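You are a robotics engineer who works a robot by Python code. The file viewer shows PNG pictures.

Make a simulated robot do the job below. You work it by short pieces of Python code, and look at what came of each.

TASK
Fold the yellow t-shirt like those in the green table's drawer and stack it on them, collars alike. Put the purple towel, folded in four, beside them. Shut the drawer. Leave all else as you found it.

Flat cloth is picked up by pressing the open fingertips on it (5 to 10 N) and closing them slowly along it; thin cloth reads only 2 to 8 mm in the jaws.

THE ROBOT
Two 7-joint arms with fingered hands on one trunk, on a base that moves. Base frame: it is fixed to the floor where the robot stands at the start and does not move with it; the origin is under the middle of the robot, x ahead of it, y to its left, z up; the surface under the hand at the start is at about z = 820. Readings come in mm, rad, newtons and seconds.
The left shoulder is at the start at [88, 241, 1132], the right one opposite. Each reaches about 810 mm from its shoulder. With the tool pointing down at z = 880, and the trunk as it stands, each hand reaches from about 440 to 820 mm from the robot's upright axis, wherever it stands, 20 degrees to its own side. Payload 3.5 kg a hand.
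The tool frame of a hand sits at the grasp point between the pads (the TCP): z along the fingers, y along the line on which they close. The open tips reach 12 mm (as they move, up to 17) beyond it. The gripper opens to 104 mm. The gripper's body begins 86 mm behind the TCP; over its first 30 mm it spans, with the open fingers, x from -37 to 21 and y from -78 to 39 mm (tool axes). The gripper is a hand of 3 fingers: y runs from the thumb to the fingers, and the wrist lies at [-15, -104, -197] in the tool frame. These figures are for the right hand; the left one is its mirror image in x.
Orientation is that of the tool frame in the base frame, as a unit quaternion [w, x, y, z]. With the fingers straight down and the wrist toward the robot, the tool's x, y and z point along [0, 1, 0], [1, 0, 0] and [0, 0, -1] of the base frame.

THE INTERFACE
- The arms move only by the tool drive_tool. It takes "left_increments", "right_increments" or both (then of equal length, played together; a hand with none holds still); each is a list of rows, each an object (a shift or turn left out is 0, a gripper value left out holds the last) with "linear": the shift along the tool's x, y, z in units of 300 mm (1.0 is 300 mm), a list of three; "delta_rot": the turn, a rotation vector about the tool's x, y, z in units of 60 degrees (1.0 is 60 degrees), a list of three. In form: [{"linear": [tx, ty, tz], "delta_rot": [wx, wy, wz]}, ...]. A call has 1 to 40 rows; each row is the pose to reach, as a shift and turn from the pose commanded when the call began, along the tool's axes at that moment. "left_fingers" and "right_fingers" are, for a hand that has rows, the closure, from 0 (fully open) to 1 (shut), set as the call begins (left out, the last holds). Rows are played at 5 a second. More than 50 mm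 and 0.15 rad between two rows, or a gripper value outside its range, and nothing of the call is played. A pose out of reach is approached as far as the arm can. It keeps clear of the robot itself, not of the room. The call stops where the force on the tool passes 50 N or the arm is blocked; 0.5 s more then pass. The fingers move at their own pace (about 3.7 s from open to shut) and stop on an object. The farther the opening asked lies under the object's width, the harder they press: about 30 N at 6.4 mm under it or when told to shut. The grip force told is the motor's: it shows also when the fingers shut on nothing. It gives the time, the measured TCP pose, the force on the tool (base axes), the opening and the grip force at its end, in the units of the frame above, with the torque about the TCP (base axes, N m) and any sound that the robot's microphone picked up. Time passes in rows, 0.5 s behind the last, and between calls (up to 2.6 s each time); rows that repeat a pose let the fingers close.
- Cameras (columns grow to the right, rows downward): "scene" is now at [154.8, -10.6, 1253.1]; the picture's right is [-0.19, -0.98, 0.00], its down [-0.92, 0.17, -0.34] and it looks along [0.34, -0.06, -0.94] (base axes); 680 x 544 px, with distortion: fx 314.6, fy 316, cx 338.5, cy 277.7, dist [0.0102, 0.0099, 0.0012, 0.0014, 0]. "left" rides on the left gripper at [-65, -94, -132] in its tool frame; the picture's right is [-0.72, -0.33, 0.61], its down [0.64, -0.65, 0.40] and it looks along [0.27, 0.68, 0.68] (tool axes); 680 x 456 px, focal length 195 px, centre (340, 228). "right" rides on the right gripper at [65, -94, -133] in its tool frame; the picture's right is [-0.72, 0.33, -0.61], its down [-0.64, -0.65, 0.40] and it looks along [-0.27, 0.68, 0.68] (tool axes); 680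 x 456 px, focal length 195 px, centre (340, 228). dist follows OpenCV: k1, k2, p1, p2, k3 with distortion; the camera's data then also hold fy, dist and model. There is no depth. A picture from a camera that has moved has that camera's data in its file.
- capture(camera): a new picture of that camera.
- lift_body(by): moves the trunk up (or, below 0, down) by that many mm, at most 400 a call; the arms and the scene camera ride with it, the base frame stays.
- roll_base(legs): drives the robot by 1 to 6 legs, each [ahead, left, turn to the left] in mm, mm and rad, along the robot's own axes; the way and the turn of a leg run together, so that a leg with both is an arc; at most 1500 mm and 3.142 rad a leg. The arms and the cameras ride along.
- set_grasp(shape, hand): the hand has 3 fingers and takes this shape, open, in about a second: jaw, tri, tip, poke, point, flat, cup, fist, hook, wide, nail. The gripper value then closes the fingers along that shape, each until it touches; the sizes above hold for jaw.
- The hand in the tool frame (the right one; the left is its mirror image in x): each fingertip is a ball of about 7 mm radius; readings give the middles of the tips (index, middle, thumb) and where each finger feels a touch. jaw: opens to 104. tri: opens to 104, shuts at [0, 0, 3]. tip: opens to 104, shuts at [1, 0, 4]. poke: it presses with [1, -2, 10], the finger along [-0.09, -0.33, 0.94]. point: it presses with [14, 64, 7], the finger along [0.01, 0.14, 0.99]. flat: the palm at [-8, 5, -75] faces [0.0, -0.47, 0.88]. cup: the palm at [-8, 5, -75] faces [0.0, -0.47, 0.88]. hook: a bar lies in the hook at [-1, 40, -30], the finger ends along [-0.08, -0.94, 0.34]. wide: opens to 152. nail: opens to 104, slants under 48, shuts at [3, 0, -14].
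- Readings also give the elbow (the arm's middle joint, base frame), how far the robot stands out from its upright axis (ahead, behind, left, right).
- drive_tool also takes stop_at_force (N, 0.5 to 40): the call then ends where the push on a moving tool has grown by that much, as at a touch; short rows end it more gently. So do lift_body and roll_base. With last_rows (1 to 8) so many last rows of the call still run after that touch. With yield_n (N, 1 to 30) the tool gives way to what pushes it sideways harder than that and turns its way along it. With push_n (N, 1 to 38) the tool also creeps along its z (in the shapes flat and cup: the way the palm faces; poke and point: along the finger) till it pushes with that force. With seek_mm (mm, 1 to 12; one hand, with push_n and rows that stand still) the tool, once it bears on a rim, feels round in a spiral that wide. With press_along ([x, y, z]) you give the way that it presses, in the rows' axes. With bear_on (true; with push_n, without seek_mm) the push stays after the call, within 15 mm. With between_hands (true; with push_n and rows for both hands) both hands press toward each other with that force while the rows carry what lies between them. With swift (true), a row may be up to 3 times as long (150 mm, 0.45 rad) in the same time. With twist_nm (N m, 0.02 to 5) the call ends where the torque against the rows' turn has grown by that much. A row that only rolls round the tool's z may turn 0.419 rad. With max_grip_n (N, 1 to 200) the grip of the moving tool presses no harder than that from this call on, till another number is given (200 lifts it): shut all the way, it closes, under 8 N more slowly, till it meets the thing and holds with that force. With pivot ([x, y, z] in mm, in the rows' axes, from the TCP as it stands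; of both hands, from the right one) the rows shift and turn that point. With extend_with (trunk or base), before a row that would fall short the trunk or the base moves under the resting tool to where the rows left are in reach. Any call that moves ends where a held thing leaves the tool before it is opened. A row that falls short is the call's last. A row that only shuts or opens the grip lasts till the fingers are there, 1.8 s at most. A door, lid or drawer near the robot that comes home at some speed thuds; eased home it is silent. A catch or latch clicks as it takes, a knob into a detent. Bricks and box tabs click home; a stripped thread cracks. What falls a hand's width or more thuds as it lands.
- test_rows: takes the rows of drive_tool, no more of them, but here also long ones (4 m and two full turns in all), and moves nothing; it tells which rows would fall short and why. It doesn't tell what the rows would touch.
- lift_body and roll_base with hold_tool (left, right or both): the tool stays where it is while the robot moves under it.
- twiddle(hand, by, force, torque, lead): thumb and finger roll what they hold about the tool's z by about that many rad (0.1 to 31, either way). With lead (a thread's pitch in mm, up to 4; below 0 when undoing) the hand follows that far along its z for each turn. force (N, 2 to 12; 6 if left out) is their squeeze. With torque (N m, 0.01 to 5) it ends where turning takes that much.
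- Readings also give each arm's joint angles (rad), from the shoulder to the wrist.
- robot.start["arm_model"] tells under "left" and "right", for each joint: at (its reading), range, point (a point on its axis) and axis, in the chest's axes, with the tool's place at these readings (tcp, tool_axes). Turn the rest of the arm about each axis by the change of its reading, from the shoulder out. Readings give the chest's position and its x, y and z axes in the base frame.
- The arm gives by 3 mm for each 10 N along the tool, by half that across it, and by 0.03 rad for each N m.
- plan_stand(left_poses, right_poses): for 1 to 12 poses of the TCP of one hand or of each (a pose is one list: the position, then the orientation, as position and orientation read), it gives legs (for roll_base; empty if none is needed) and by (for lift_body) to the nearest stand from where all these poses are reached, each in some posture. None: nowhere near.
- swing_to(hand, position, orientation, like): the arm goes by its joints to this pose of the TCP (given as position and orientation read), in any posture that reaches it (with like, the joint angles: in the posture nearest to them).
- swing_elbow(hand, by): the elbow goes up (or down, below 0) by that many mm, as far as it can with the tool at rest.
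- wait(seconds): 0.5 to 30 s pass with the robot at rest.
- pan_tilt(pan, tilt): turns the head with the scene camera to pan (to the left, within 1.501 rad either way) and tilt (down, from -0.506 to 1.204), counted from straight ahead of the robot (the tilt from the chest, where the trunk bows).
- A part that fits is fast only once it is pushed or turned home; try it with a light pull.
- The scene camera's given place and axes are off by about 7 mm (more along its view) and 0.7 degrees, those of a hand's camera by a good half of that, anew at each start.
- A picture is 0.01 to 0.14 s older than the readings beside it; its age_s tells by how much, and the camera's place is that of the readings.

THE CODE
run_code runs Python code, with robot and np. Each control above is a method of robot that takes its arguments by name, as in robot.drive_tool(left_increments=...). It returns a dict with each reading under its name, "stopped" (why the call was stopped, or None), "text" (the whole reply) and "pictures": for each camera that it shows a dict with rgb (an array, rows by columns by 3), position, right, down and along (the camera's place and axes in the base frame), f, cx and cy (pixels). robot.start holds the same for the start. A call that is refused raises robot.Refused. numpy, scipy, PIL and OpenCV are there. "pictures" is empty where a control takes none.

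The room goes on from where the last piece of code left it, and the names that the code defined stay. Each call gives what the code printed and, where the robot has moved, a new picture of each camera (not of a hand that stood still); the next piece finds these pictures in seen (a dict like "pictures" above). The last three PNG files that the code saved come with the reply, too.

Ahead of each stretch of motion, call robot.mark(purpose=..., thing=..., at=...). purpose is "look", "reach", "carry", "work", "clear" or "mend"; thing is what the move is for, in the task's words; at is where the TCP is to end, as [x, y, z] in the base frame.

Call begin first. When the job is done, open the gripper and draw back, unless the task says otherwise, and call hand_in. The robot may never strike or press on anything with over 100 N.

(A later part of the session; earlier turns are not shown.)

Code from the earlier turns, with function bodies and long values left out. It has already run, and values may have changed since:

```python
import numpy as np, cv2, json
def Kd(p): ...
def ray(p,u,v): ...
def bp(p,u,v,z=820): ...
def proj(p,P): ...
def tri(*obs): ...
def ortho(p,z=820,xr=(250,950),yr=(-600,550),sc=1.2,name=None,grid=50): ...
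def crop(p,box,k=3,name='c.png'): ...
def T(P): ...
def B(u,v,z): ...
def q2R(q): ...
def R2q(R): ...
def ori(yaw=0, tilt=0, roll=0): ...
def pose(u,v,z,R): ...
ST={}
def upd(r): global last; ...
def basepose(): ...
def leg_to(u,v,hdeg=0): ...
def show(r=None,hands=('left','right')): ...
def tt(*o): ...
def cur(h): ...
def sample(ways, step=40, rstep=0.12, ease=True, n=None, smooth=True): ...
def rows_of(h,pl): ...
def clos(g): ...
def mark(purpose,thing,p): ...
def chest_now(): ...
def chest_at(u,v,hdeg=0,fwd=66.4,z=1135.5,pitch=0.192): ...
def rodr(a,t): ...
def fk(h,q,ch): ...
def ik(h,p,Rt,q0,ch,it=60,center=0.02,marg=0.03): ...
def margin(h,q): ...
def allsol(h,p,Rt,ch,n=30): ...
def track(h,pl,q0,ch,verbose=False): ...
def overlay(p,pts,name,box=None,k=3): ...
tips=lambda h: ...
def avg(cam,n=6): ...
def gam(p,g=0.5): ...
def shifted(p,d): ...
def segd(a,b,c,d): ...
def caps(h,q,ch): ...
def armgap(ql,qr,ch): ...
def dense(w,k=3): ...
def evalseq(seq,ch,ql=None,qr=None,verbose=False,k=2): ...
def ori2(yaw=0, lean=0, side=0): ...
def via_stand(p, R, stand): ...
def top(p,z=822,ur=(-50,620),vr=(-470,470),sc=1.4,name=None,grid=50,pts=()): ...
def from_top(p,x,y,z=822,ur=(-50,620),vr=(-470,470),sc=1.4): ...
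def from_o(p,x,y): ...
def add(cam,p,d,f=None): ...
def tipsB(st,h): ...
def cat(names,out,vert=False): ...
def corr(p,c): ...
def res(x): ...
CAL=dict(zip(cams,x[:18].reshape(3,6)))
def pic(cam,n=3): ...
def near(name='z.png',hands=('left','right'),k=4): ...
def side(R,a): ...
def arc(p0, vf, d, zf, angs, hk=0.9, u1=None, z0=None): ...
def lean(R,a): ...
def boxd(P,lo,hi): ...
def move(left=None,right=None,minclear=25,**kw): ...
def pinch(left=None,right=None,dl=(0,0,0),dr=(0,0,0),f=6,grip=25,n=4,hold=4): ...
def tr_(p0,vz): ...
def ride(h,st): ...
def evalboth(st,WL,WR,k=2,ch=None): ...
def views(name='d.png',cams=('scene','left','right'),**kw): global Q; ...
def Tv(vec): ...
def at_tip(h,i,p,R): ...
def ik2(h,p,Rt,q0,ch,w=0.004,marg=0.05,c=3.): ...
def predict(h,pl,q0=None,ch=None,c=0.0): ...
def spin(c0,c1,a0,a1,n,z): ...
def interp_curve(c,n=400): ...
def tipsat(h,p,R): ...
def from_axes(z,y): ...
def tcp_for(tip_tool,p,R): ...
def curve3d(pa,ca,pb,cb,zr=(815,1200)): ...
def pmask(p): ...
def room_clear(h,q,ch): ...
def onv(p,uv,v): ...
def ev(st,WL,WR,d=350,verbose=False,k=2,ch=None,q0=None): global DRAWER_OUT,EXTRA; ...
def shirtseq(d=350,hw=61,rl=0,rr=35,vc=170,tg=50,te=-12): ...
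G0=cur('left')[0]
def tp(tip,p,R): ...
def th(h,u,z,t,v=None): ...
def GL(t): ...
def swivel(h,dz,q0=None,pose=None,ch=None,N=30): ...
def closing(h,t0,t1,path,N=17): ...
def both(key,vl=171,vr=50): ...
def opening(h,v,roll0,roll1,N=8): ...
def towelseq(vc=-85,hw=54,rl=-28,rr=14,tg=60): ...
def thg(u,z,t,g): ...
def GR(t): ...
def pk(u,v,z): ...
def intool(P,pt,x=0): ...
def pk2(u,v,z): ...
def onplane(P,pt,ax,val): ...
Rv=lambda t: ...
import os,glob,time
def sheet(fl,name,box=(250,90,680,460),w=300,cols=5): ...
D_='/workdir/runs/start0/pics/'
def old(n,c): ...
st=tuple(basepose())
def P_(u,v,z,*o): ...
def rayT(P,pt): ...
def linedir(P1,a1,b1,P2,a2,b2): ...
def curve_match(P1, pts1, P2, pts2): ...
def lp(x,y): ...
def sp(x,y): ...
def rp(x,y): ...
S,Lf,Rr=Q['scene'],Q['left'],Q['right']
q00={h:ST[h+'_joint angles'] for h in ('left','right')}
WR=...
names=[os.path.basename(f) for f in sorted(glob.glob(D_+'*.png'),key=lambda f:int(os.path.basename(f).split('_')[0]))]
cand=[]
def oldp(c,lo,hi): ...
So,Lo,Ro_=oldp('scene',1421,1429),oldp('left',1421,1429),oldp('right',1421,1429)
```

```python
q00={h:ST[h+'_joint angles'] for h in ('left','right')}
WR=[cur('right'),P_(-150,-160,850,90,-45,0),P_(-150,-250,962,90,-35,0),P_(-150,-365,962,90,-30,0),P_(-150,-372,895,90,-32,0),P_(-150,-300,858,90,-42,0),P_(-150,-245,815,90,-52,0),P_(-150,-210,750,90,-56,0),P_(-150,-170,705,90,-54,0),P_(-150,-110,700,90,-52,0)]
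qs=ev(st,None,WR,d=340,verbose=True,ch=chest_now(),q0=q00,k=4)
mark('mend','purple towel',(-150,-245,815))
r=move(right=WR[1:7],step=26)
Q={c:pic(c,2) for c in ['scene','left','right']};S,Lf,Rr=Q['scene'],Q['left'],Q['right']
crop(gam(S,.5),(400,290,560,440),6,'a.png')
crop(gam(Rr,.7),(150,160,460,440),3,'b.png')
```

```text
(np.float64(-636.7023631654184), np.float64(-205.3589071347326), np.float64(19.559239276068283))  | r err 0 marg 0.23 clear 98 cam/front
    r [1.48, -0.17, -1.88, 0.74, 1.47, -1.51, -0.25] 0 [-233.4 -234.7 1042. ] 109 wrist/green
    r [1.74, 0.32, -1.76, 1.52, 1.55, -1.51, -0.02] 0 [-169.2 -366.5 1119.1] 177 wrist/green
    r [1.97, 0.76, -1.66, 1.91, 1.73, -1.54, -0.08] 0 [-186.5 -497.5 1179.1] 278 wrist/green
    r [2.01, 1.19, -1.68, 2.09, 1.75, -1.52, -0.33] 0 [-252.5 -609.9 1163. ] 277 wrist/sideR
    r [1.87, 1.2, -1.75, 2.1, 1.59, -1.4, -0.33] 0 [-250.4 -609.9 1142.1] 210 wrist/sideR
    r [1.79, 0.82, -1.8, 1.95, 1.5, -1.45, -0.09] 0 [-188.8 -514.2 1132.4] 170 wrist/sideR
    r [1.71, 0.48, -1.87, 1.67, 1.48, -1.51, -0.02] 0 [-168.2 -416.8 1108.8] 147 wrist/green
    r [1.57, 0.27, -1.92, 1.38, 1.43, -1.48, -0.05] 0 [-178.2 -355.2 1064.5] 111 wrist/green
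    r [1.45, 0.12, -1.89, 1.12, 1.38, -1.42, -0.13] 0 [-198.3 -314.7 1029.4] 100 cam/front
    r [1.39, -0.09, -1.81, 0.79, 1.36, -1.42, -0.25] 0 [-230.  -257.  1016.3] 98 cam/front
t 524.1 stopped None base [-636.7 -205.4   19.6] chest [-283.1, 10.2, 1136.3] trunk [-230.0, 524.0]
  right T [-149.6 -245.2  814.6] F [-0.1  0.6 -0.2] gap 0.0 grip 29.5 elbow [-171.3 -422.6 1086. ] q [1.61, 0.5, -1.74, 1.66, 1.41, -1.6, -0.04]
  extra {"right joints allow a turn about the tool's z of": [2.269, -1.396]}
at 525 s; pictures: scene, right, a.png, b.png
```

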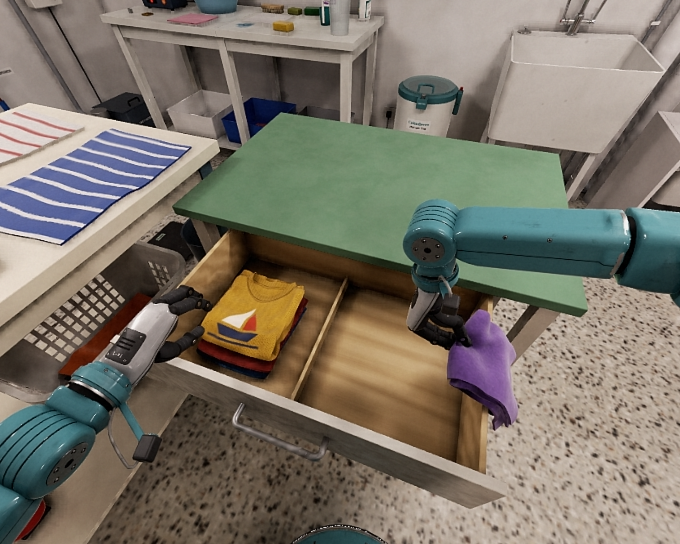

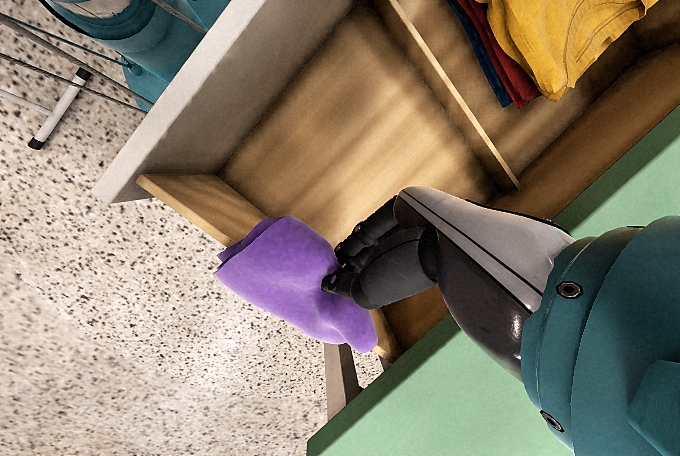

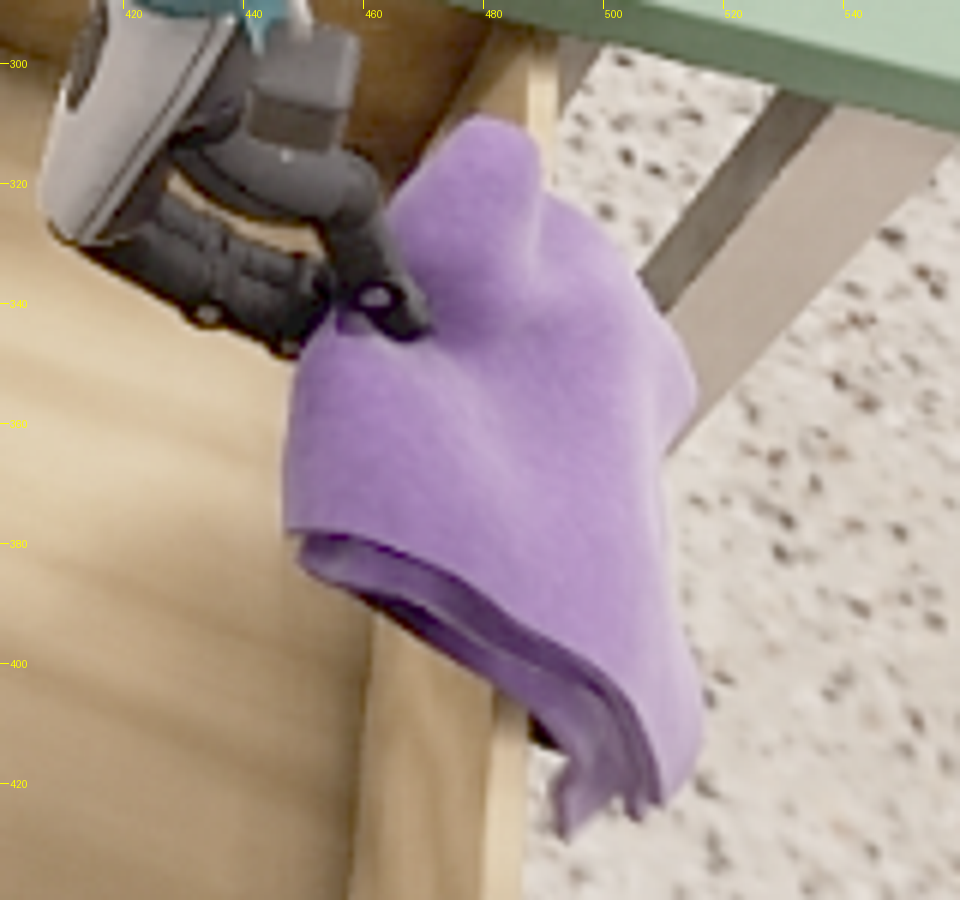

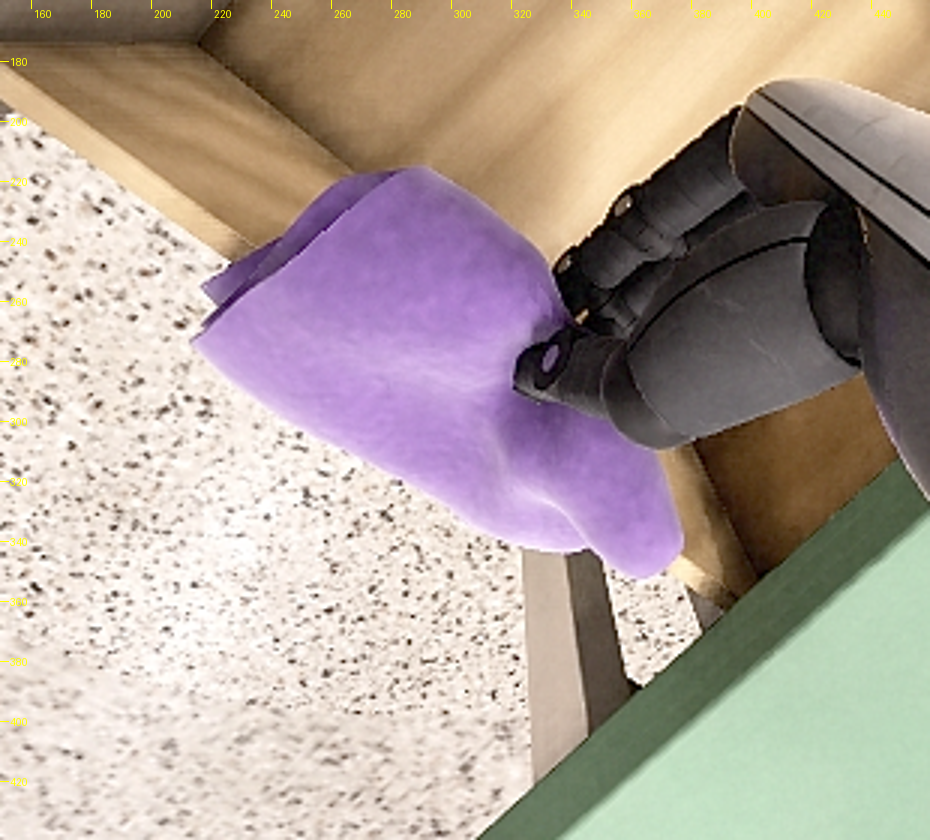

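```python
mark('mend','purple towel',(-150,-195,703))
r=move(right=[P_(-150,-228,770,90,-56,0),P_(-150,-218,725,90,-57,0),P_(-150,-195,704,90,-56,0)],step=15)
Q={c:pic(c,2) for c in ['scene','left','right']};S,Lf,Rr=Q['scene'],Q['left'],Q['right']
crop(gam(S,.5),(370,290,530,440),6,'a.png')
crop(gam(Rr,.7),(150,160,460,440),3,'b.png')
crop(gam(Lf,.5),(520,60,680,240),5,'c.png')
```

```text
t 527.2 stopped None base [-636.7 -205.4   19.6] chest [-283.1, 10.0, 1136.0] trunk [-230.0, 524.0]
  right T [-149.8 -194.8  704. ] F [-0.1  0.9  0.1] gap 0.0 grip 30.2 elbow [-196.2 -334.6 1021. ] q [1.41, 0.19, -1.84, 1.19, 1.3, -1.48, -0.12]
  extra {"right joints allow a turn about the tool's z of": [2.094, -0.698]}
at 527 s; pictures: scene, right, a.png, b.png, c.png
```

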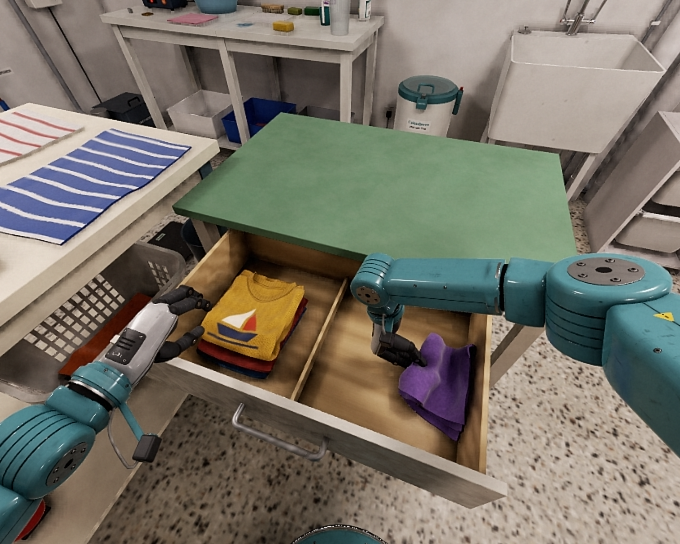

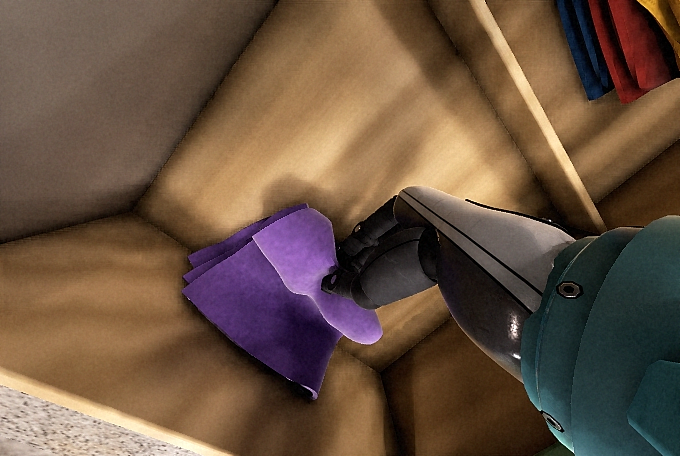

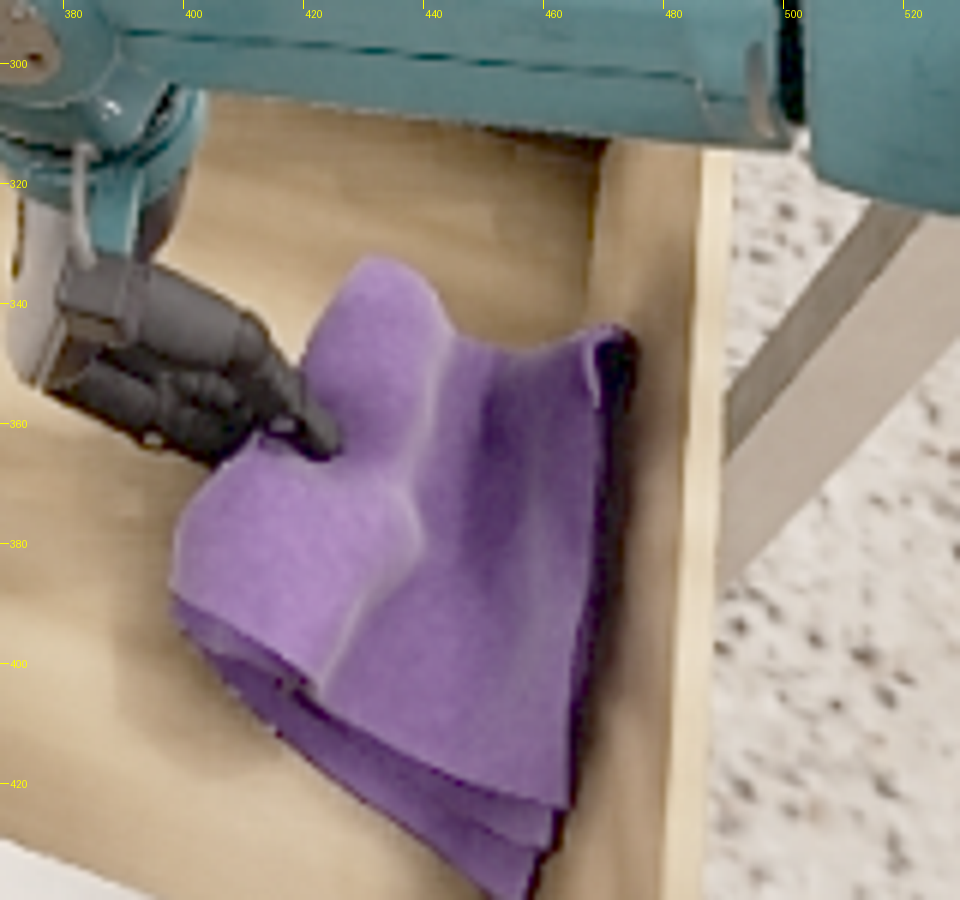

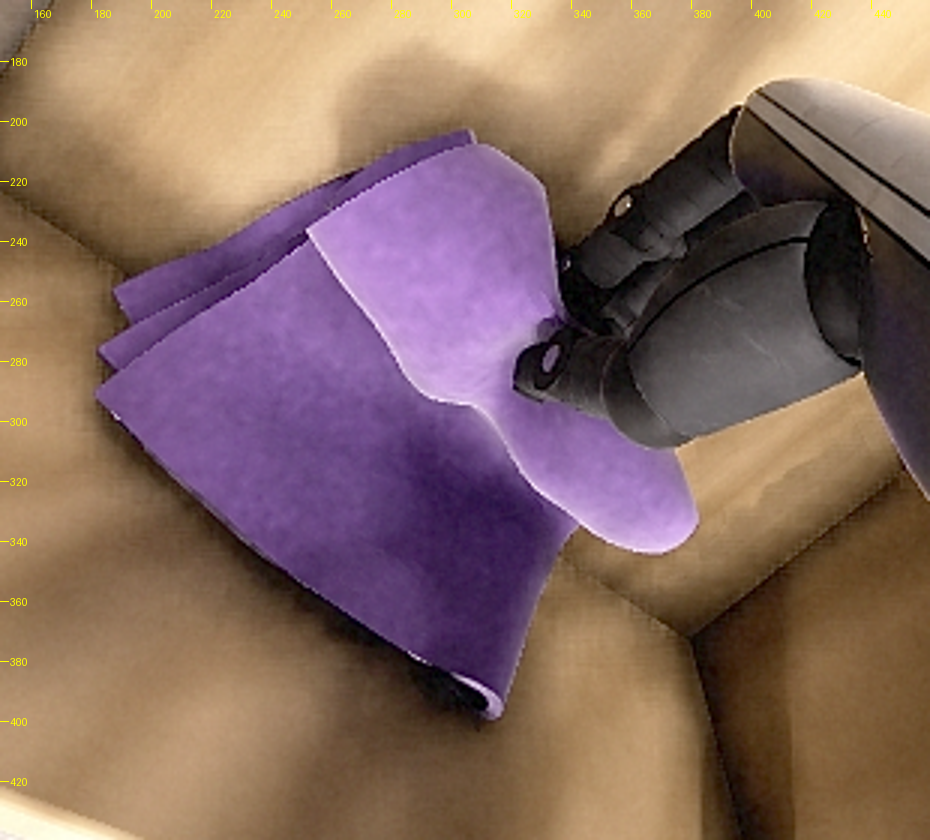

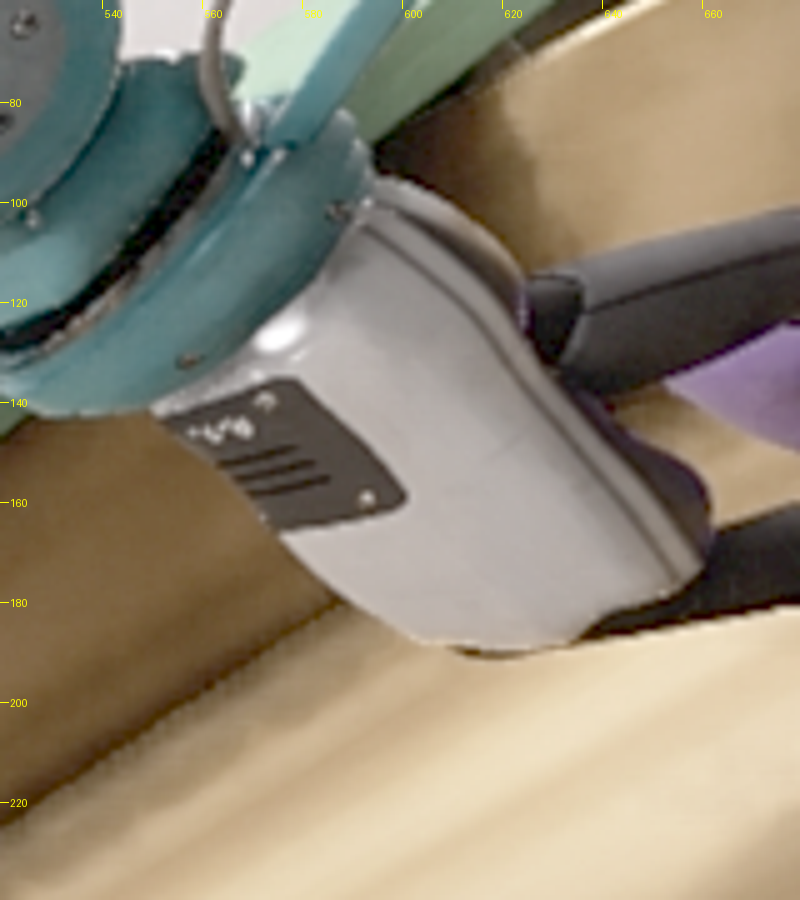

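```python
mark('mend','purple towel',(-150,-105,698))
r=move(right=[P_(-150,-105,698,90,-53,0)],step=14)
Q={c:pic(c,2) for c in ['scene','left','right']};S,Lf,Rr=Q['scene'],Q['left'],Q['right']
top(gam(S,.6),z=670,ur=(-300,20),vr=(-310,30),sc=2.8,name='a.png')
crop(gam(Rr,.7),(150,160,460,440),3,'b.png')
crop(gam(Lf,.5),(520,100,680,280),5,'c.png')
```

```text
t 529.2 stopped None base [-636.7 -205.4   19.6] chest [-283.2, 10.2, 1136.5] trunk [-230.0, 524.0]
  right T [-150.8 -104.9  698.6] F [-0.4  0.6 -0.3] gap 0.0 grip 30.5 elbow [-243.6 -246.9 1004. ] q [1.32, -0.14, -1.67, 0.7, 1.21, -1.48, -0.3]
  extra {"right joints allow a turn about the tool's z of": [1.396, -0.175]}
at 529 s; pictures: scene, right, a.png, b.png, c.png
```

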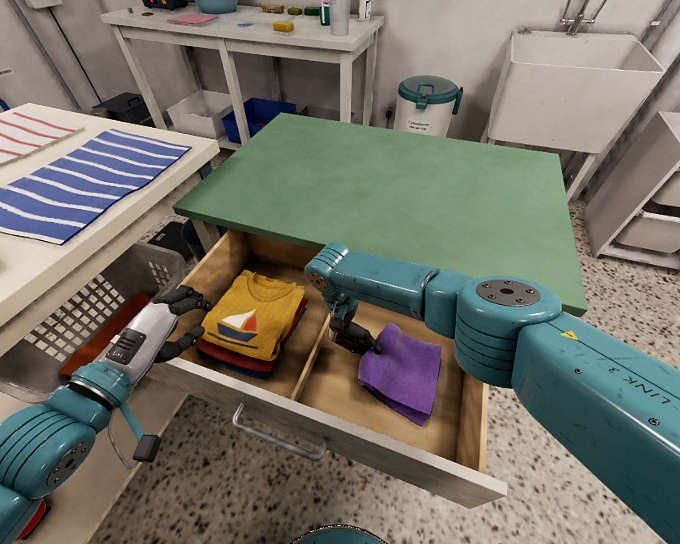

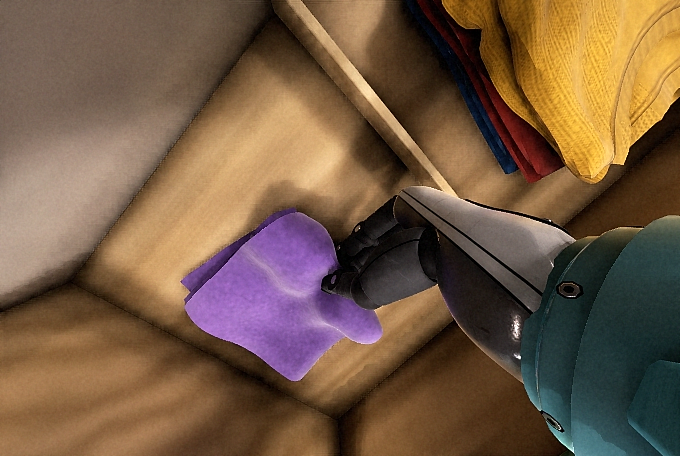

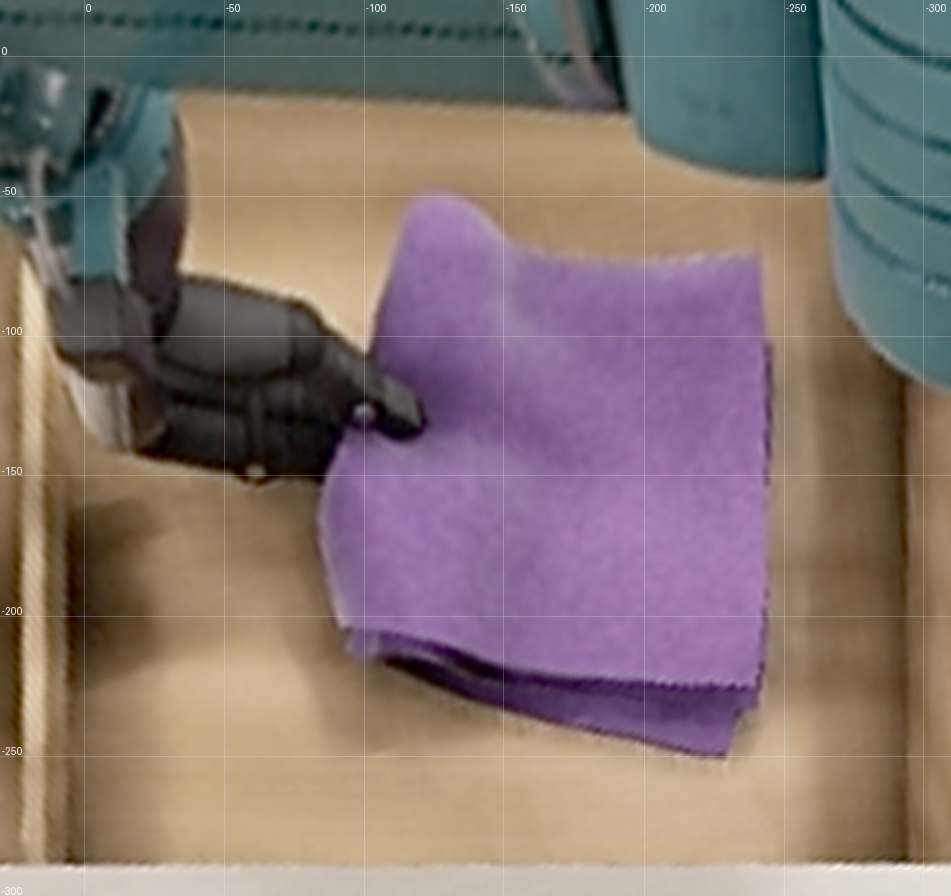

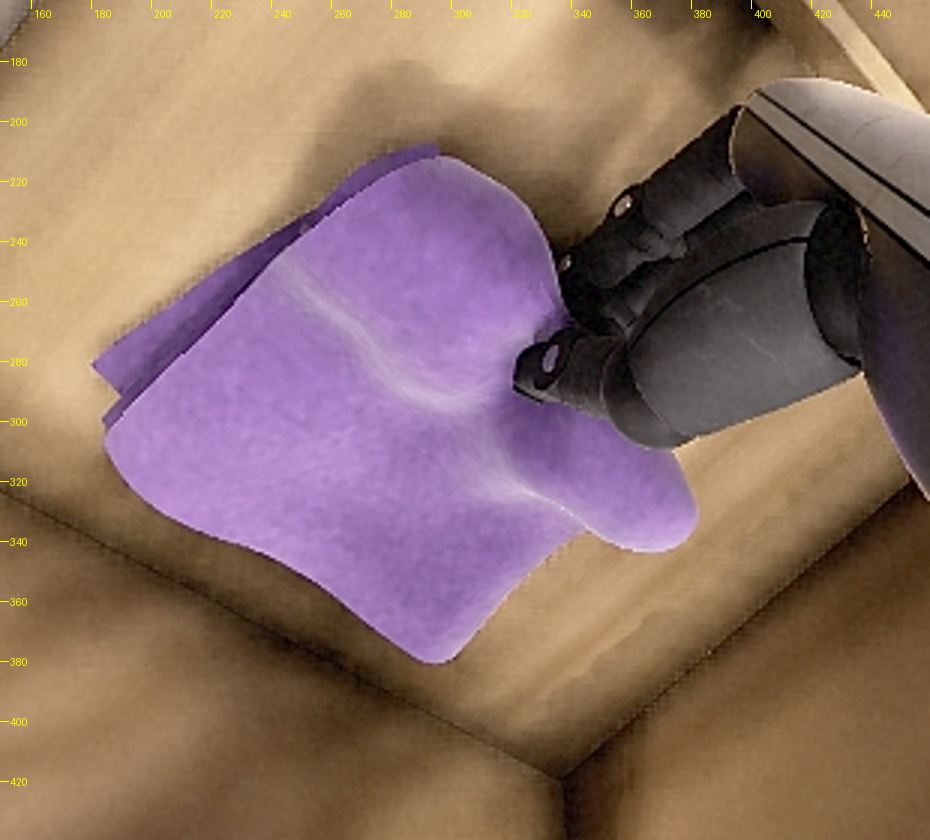

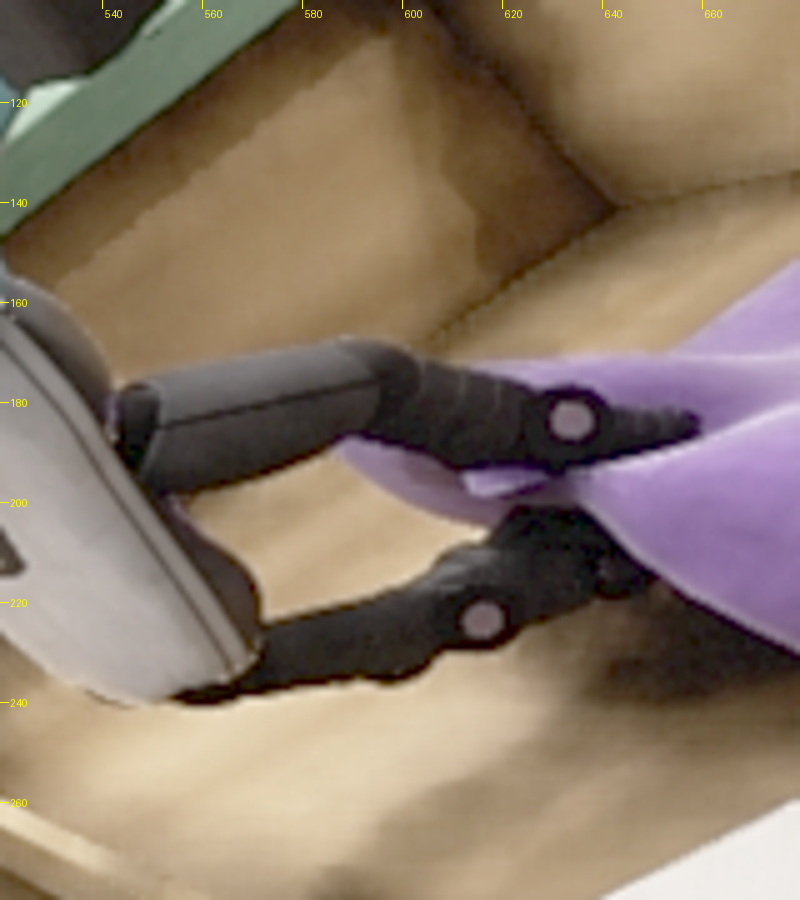

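```python
mark('clear','purple towel',(-150,-60,700))
r=move(right=[((-150,-101,696),ori(90,-51,0))],n=2,hold=2,ease=False,rf=clos(22),quiet=True)
r=move(right=[((-150,-58,700),ori(90,-40,0))],n=5)
Q={c:pic(c,2) for c in ['scene','left','right']};S,Lf,Rr=Q['scene'],Q['left'],Q['right']
top(gam(S,.6),z=675,ur=(-300,20),vr=(-310,30),sc=2.8,name='a.png')
crop(gam(Rr,.7),(120,160,430,456),3,'b.png')
crop(gam(Lf,.5),(520,100,680,280),5,'c.png')
```

```text
t 532.0 stopped None base [-636.7 -205.4   19.6] chest [-283.3, 10.1, 1136.5] trunk [-230.0, 524.0]
  right T [-149.8  -57.9  700.4] F [ 0.2  0.9 -0.2] gap 23.2 grip 0.0 elbow [-234.4 -259.4 1005. ] q [1.32, -0.09, -1.58, 0.81, 1.21, -1.34, -0.27]
  extra {"right joints allow a turn about the tool's z of": [1.571, -0.175]}
at 532 s; pictures: scene, right, a.png, b.png, c.png
```

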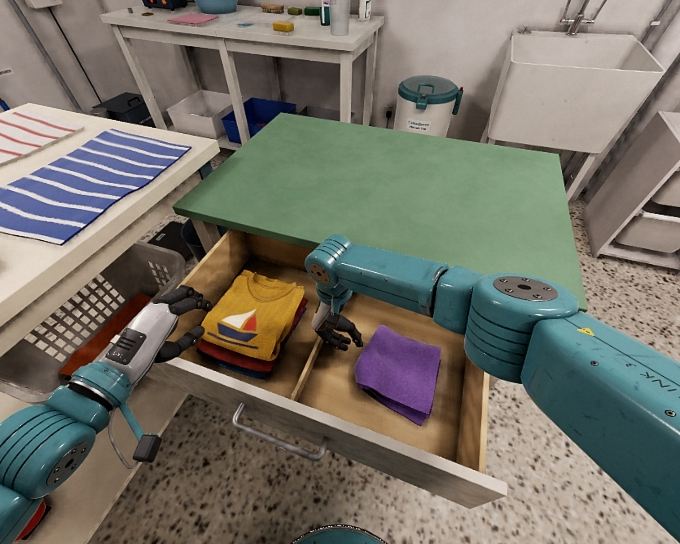

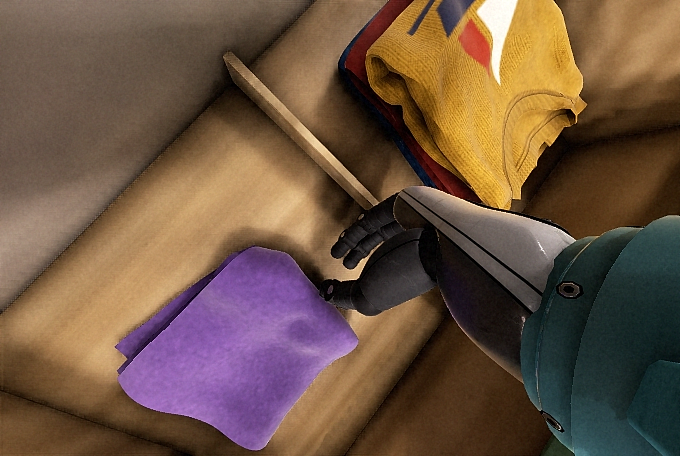

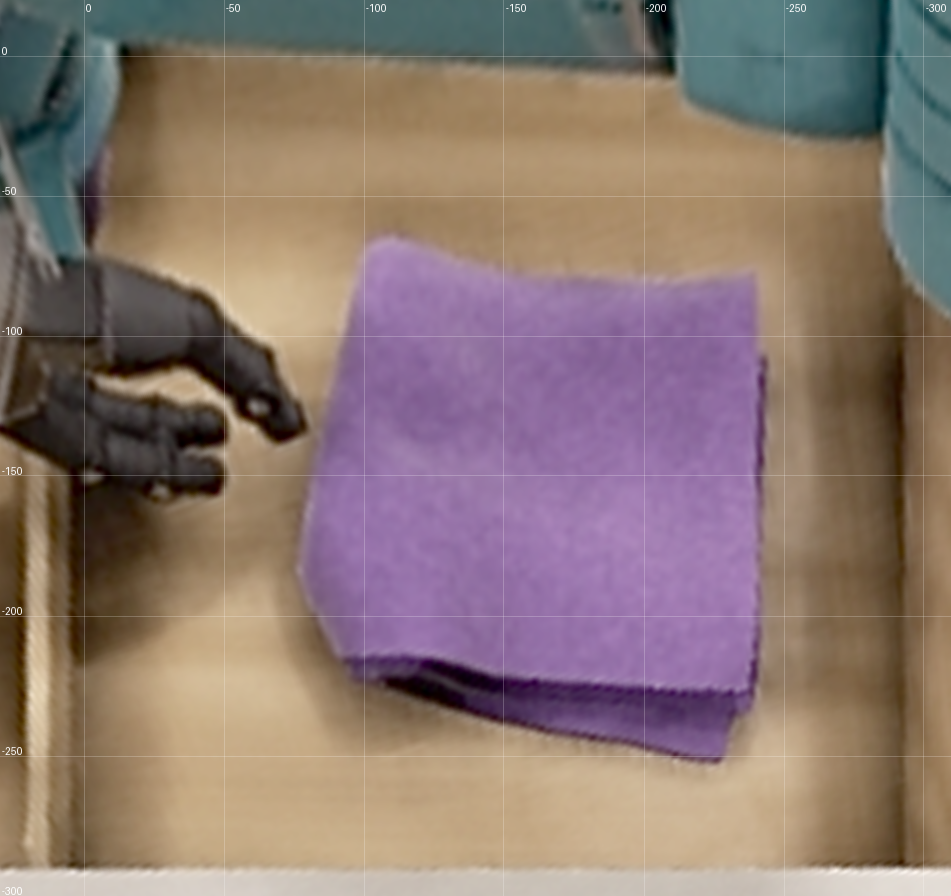

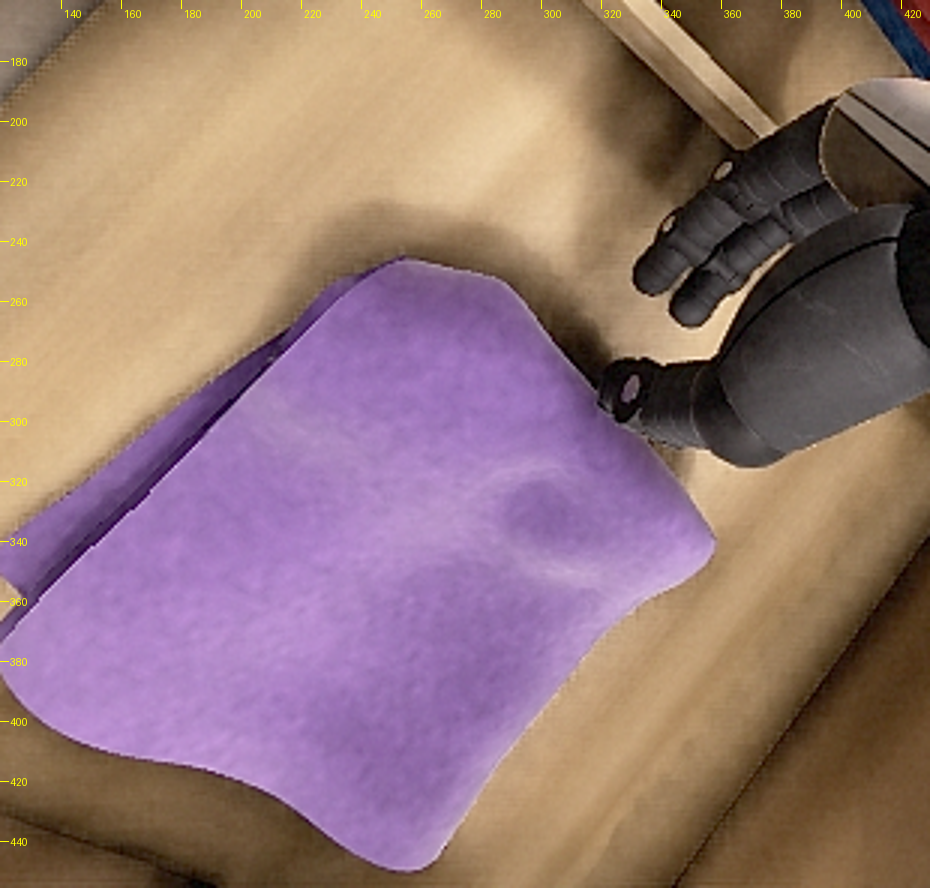

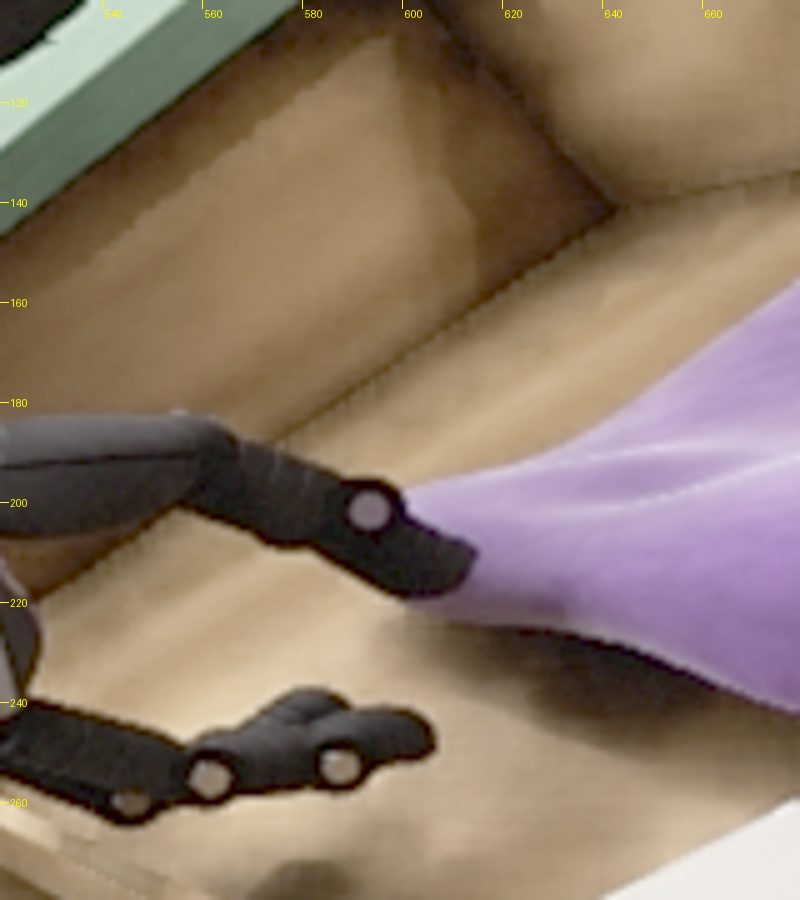

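```python
Rh=ori(0,45);zt=np.array([.7071,0,-.7071]);G1=np.array([-365.6,5.3,709.]);print(G0,G1)
WL=[P_(-345,120,850,0,50),P_(-392,55,795,0,50),(G1-42*zt,Rh)]
WR=[P_(-148,-75,790,88,-28,0),P_(-140,-180,900,75,-10,0),P_(-140,-290,950,55,10,0)]
mark('reach','drawer',G1)
r=move(left=WL,right=WR,lf=clos(26),rf=clos(70),step=35)
Q={c:pic(c,2) for c in ['scene','left','right']};S,Lf,Rr=Q['scene'],Q['left'],Q['right']
top(gam(S,.6),z=675,ur=(-330,40),vr=(-300,300),sc=2,name='a.png')
crop(gam(S,.6),(340,305,460,440),7,'b.png')
```

```text
[-25.1   4.9 711.4] [-365.6    5.3  709. ]
t 535.1 stopped None base [-636.7 -205.4   19.6] chest [-283.2, 10.2, 1136.5] trunk [-230.0, 524.0]
  left T [-395.1    4.8  738.9] F [-2.7  2.8  1.7] gap 25.1 grip 0.1 elbow [-857.7   25.4  932. ] q [-0.74, 0.2, -0.27, 2.13, -0.04, 0.24, -0.06]
  right T [-140.2 -288.8  951. ] F [-0.4  0.5  0.5] gap 70.4 grip 0.2 elbow [-320.1 -664.8 1120. ] q [1.27, 1.48, -1.08, 2.4, 1.25, -0.83, 0.4]
  extra {"left joints allow a turn about the tool's z of": [3.316, -0.524], "right joints allow a turn about the tool's z of": [0.349, -3.665]}
at 535 s; pictures: scene, right, left, a.png, b.png
```

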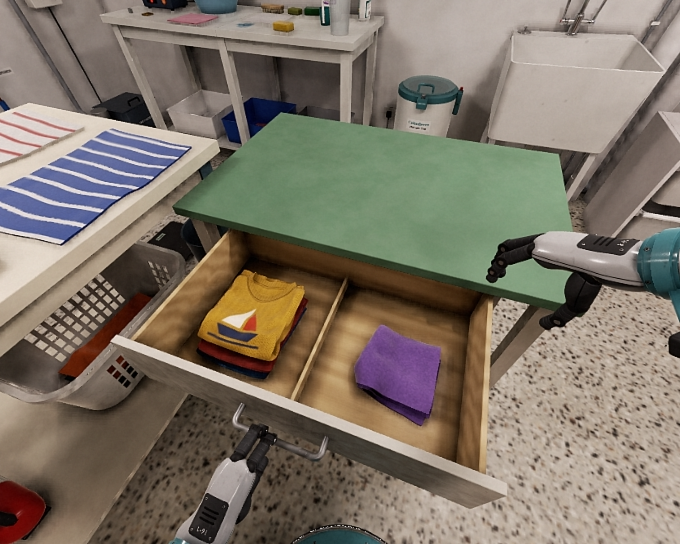

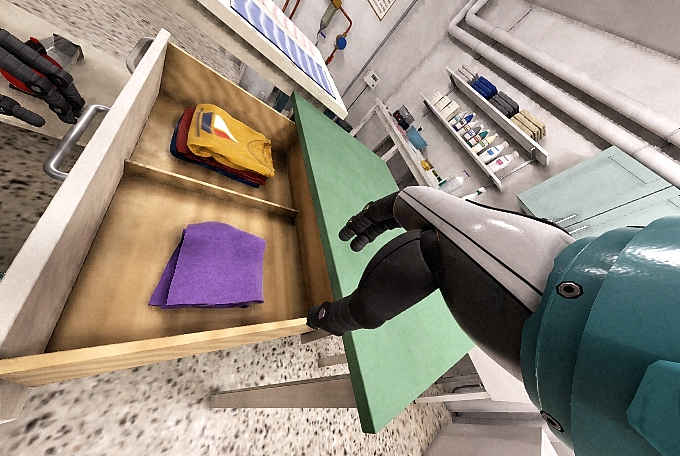

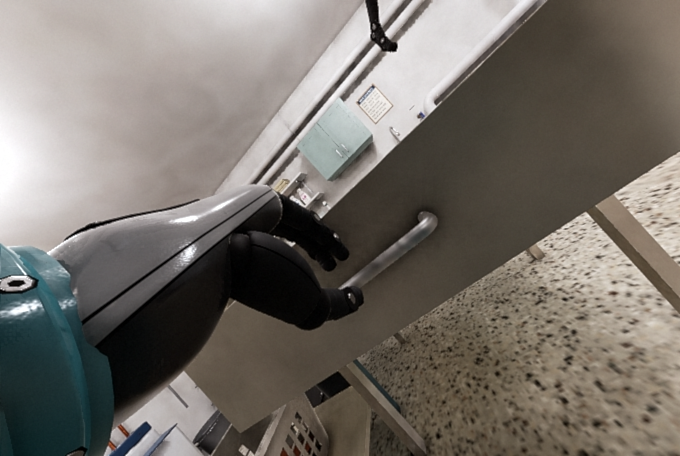

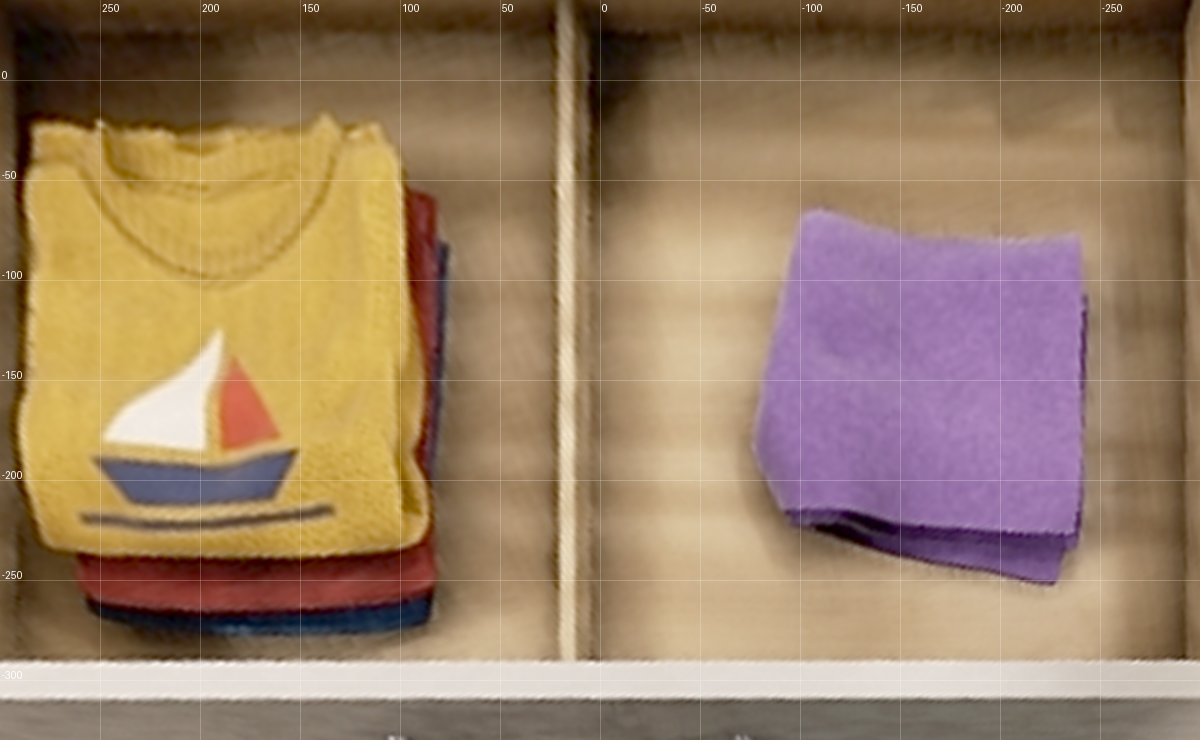

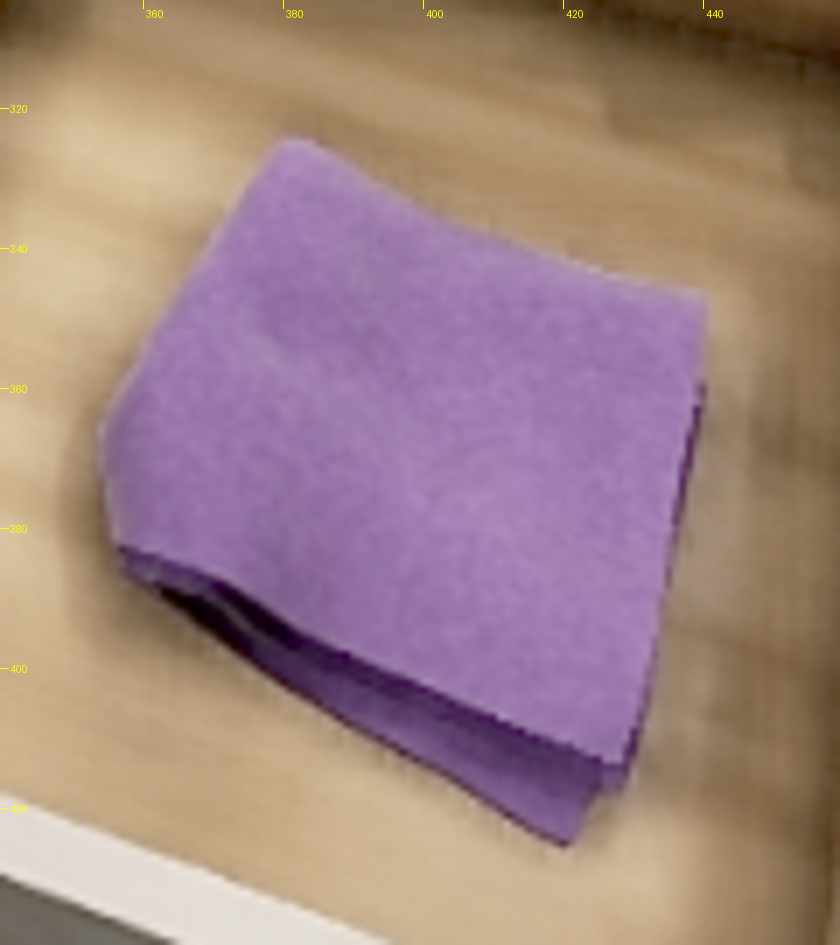

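```python
r=move(left=[(G1+[-1,0,4],Rh)],n=5,ease=False,stop_at_force=8)
r=move(left=[(None,None)],n=1,hold=3,lf=1,max_grip_n=40)
print(ST['left_fingertips'])
p0=cur('left')[0]
move(left=[(p0+[326,0,2],Rh)],step=25,test=True)
Q={c:pic(c,1) for c in ['left']}
crop(gam(Q['left'],.6),(250,170,480,360),4,'a.png')
```

```text
t 537.1 stopped None base [-636.8 -205.4   19.6] chest [-283.6, 10.3, 1136.5] trunk [-230.0, 524.0]
  left T [-368.     5.3  713.6] F [-5.7  2.8  2.4] gap 24.8 grip 0.0 elbow [-830.8   25.2  906. ] q [-0.61, 0.17, -0.29, 2.02, -0.04, 0.22, -0.06]
  extra {'left_touch': [None, [11.2, 38.3, -0.7], None], "left joints allow a turn about the tool's z of": [3.84, -0.349]}
t 539.0 stopped None base [-636.7 -205.4   19.6] chest [-282.8, 10.0, 1136.4] trunk [-230.0, 524.0]
  left T [-365.8    5.3  712. ] F [2.1 2.5 1.7] gap 0.0 grip 30.0 elbow [-829.5   24.7  904. ] q [-0.61, 0.16, -0.29, 2.02, -0.04, 0.22, -0.05]
  extra {'left_mean force': [-0.32, 2.48, 2.12], 'left_touch': [[-7.4, 6.3, -11.0], [9.7, 1.0, -3.5], [-1.1, -4.7, -7.6]], 'right_mean force': [-0.03, 0.94, 0.27], "left joints allow a turn about the tool's z of": [3.84, -0.349]}
[[-6.4, 3.8, 3.7], [11.6, -1.8, 0.4], [-0.7, -6.0, 1.7]]
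  predict left clear -55 fore/front err 0 q [0.41, -0.18, -0.29, 1.15, -0.06, 0.01, -0.05] elbow [-523.8   23.5  850.8]
TEST 15 rows: every row is in reach
left fingertips at the last pose, as now bent (base frame): [[280.0, -18.0, 717.0], [281.0, 0.0, 715.0], [274.0, -10.0, 711.0]]
at 539 s; pictures: scene, left, a.png
```

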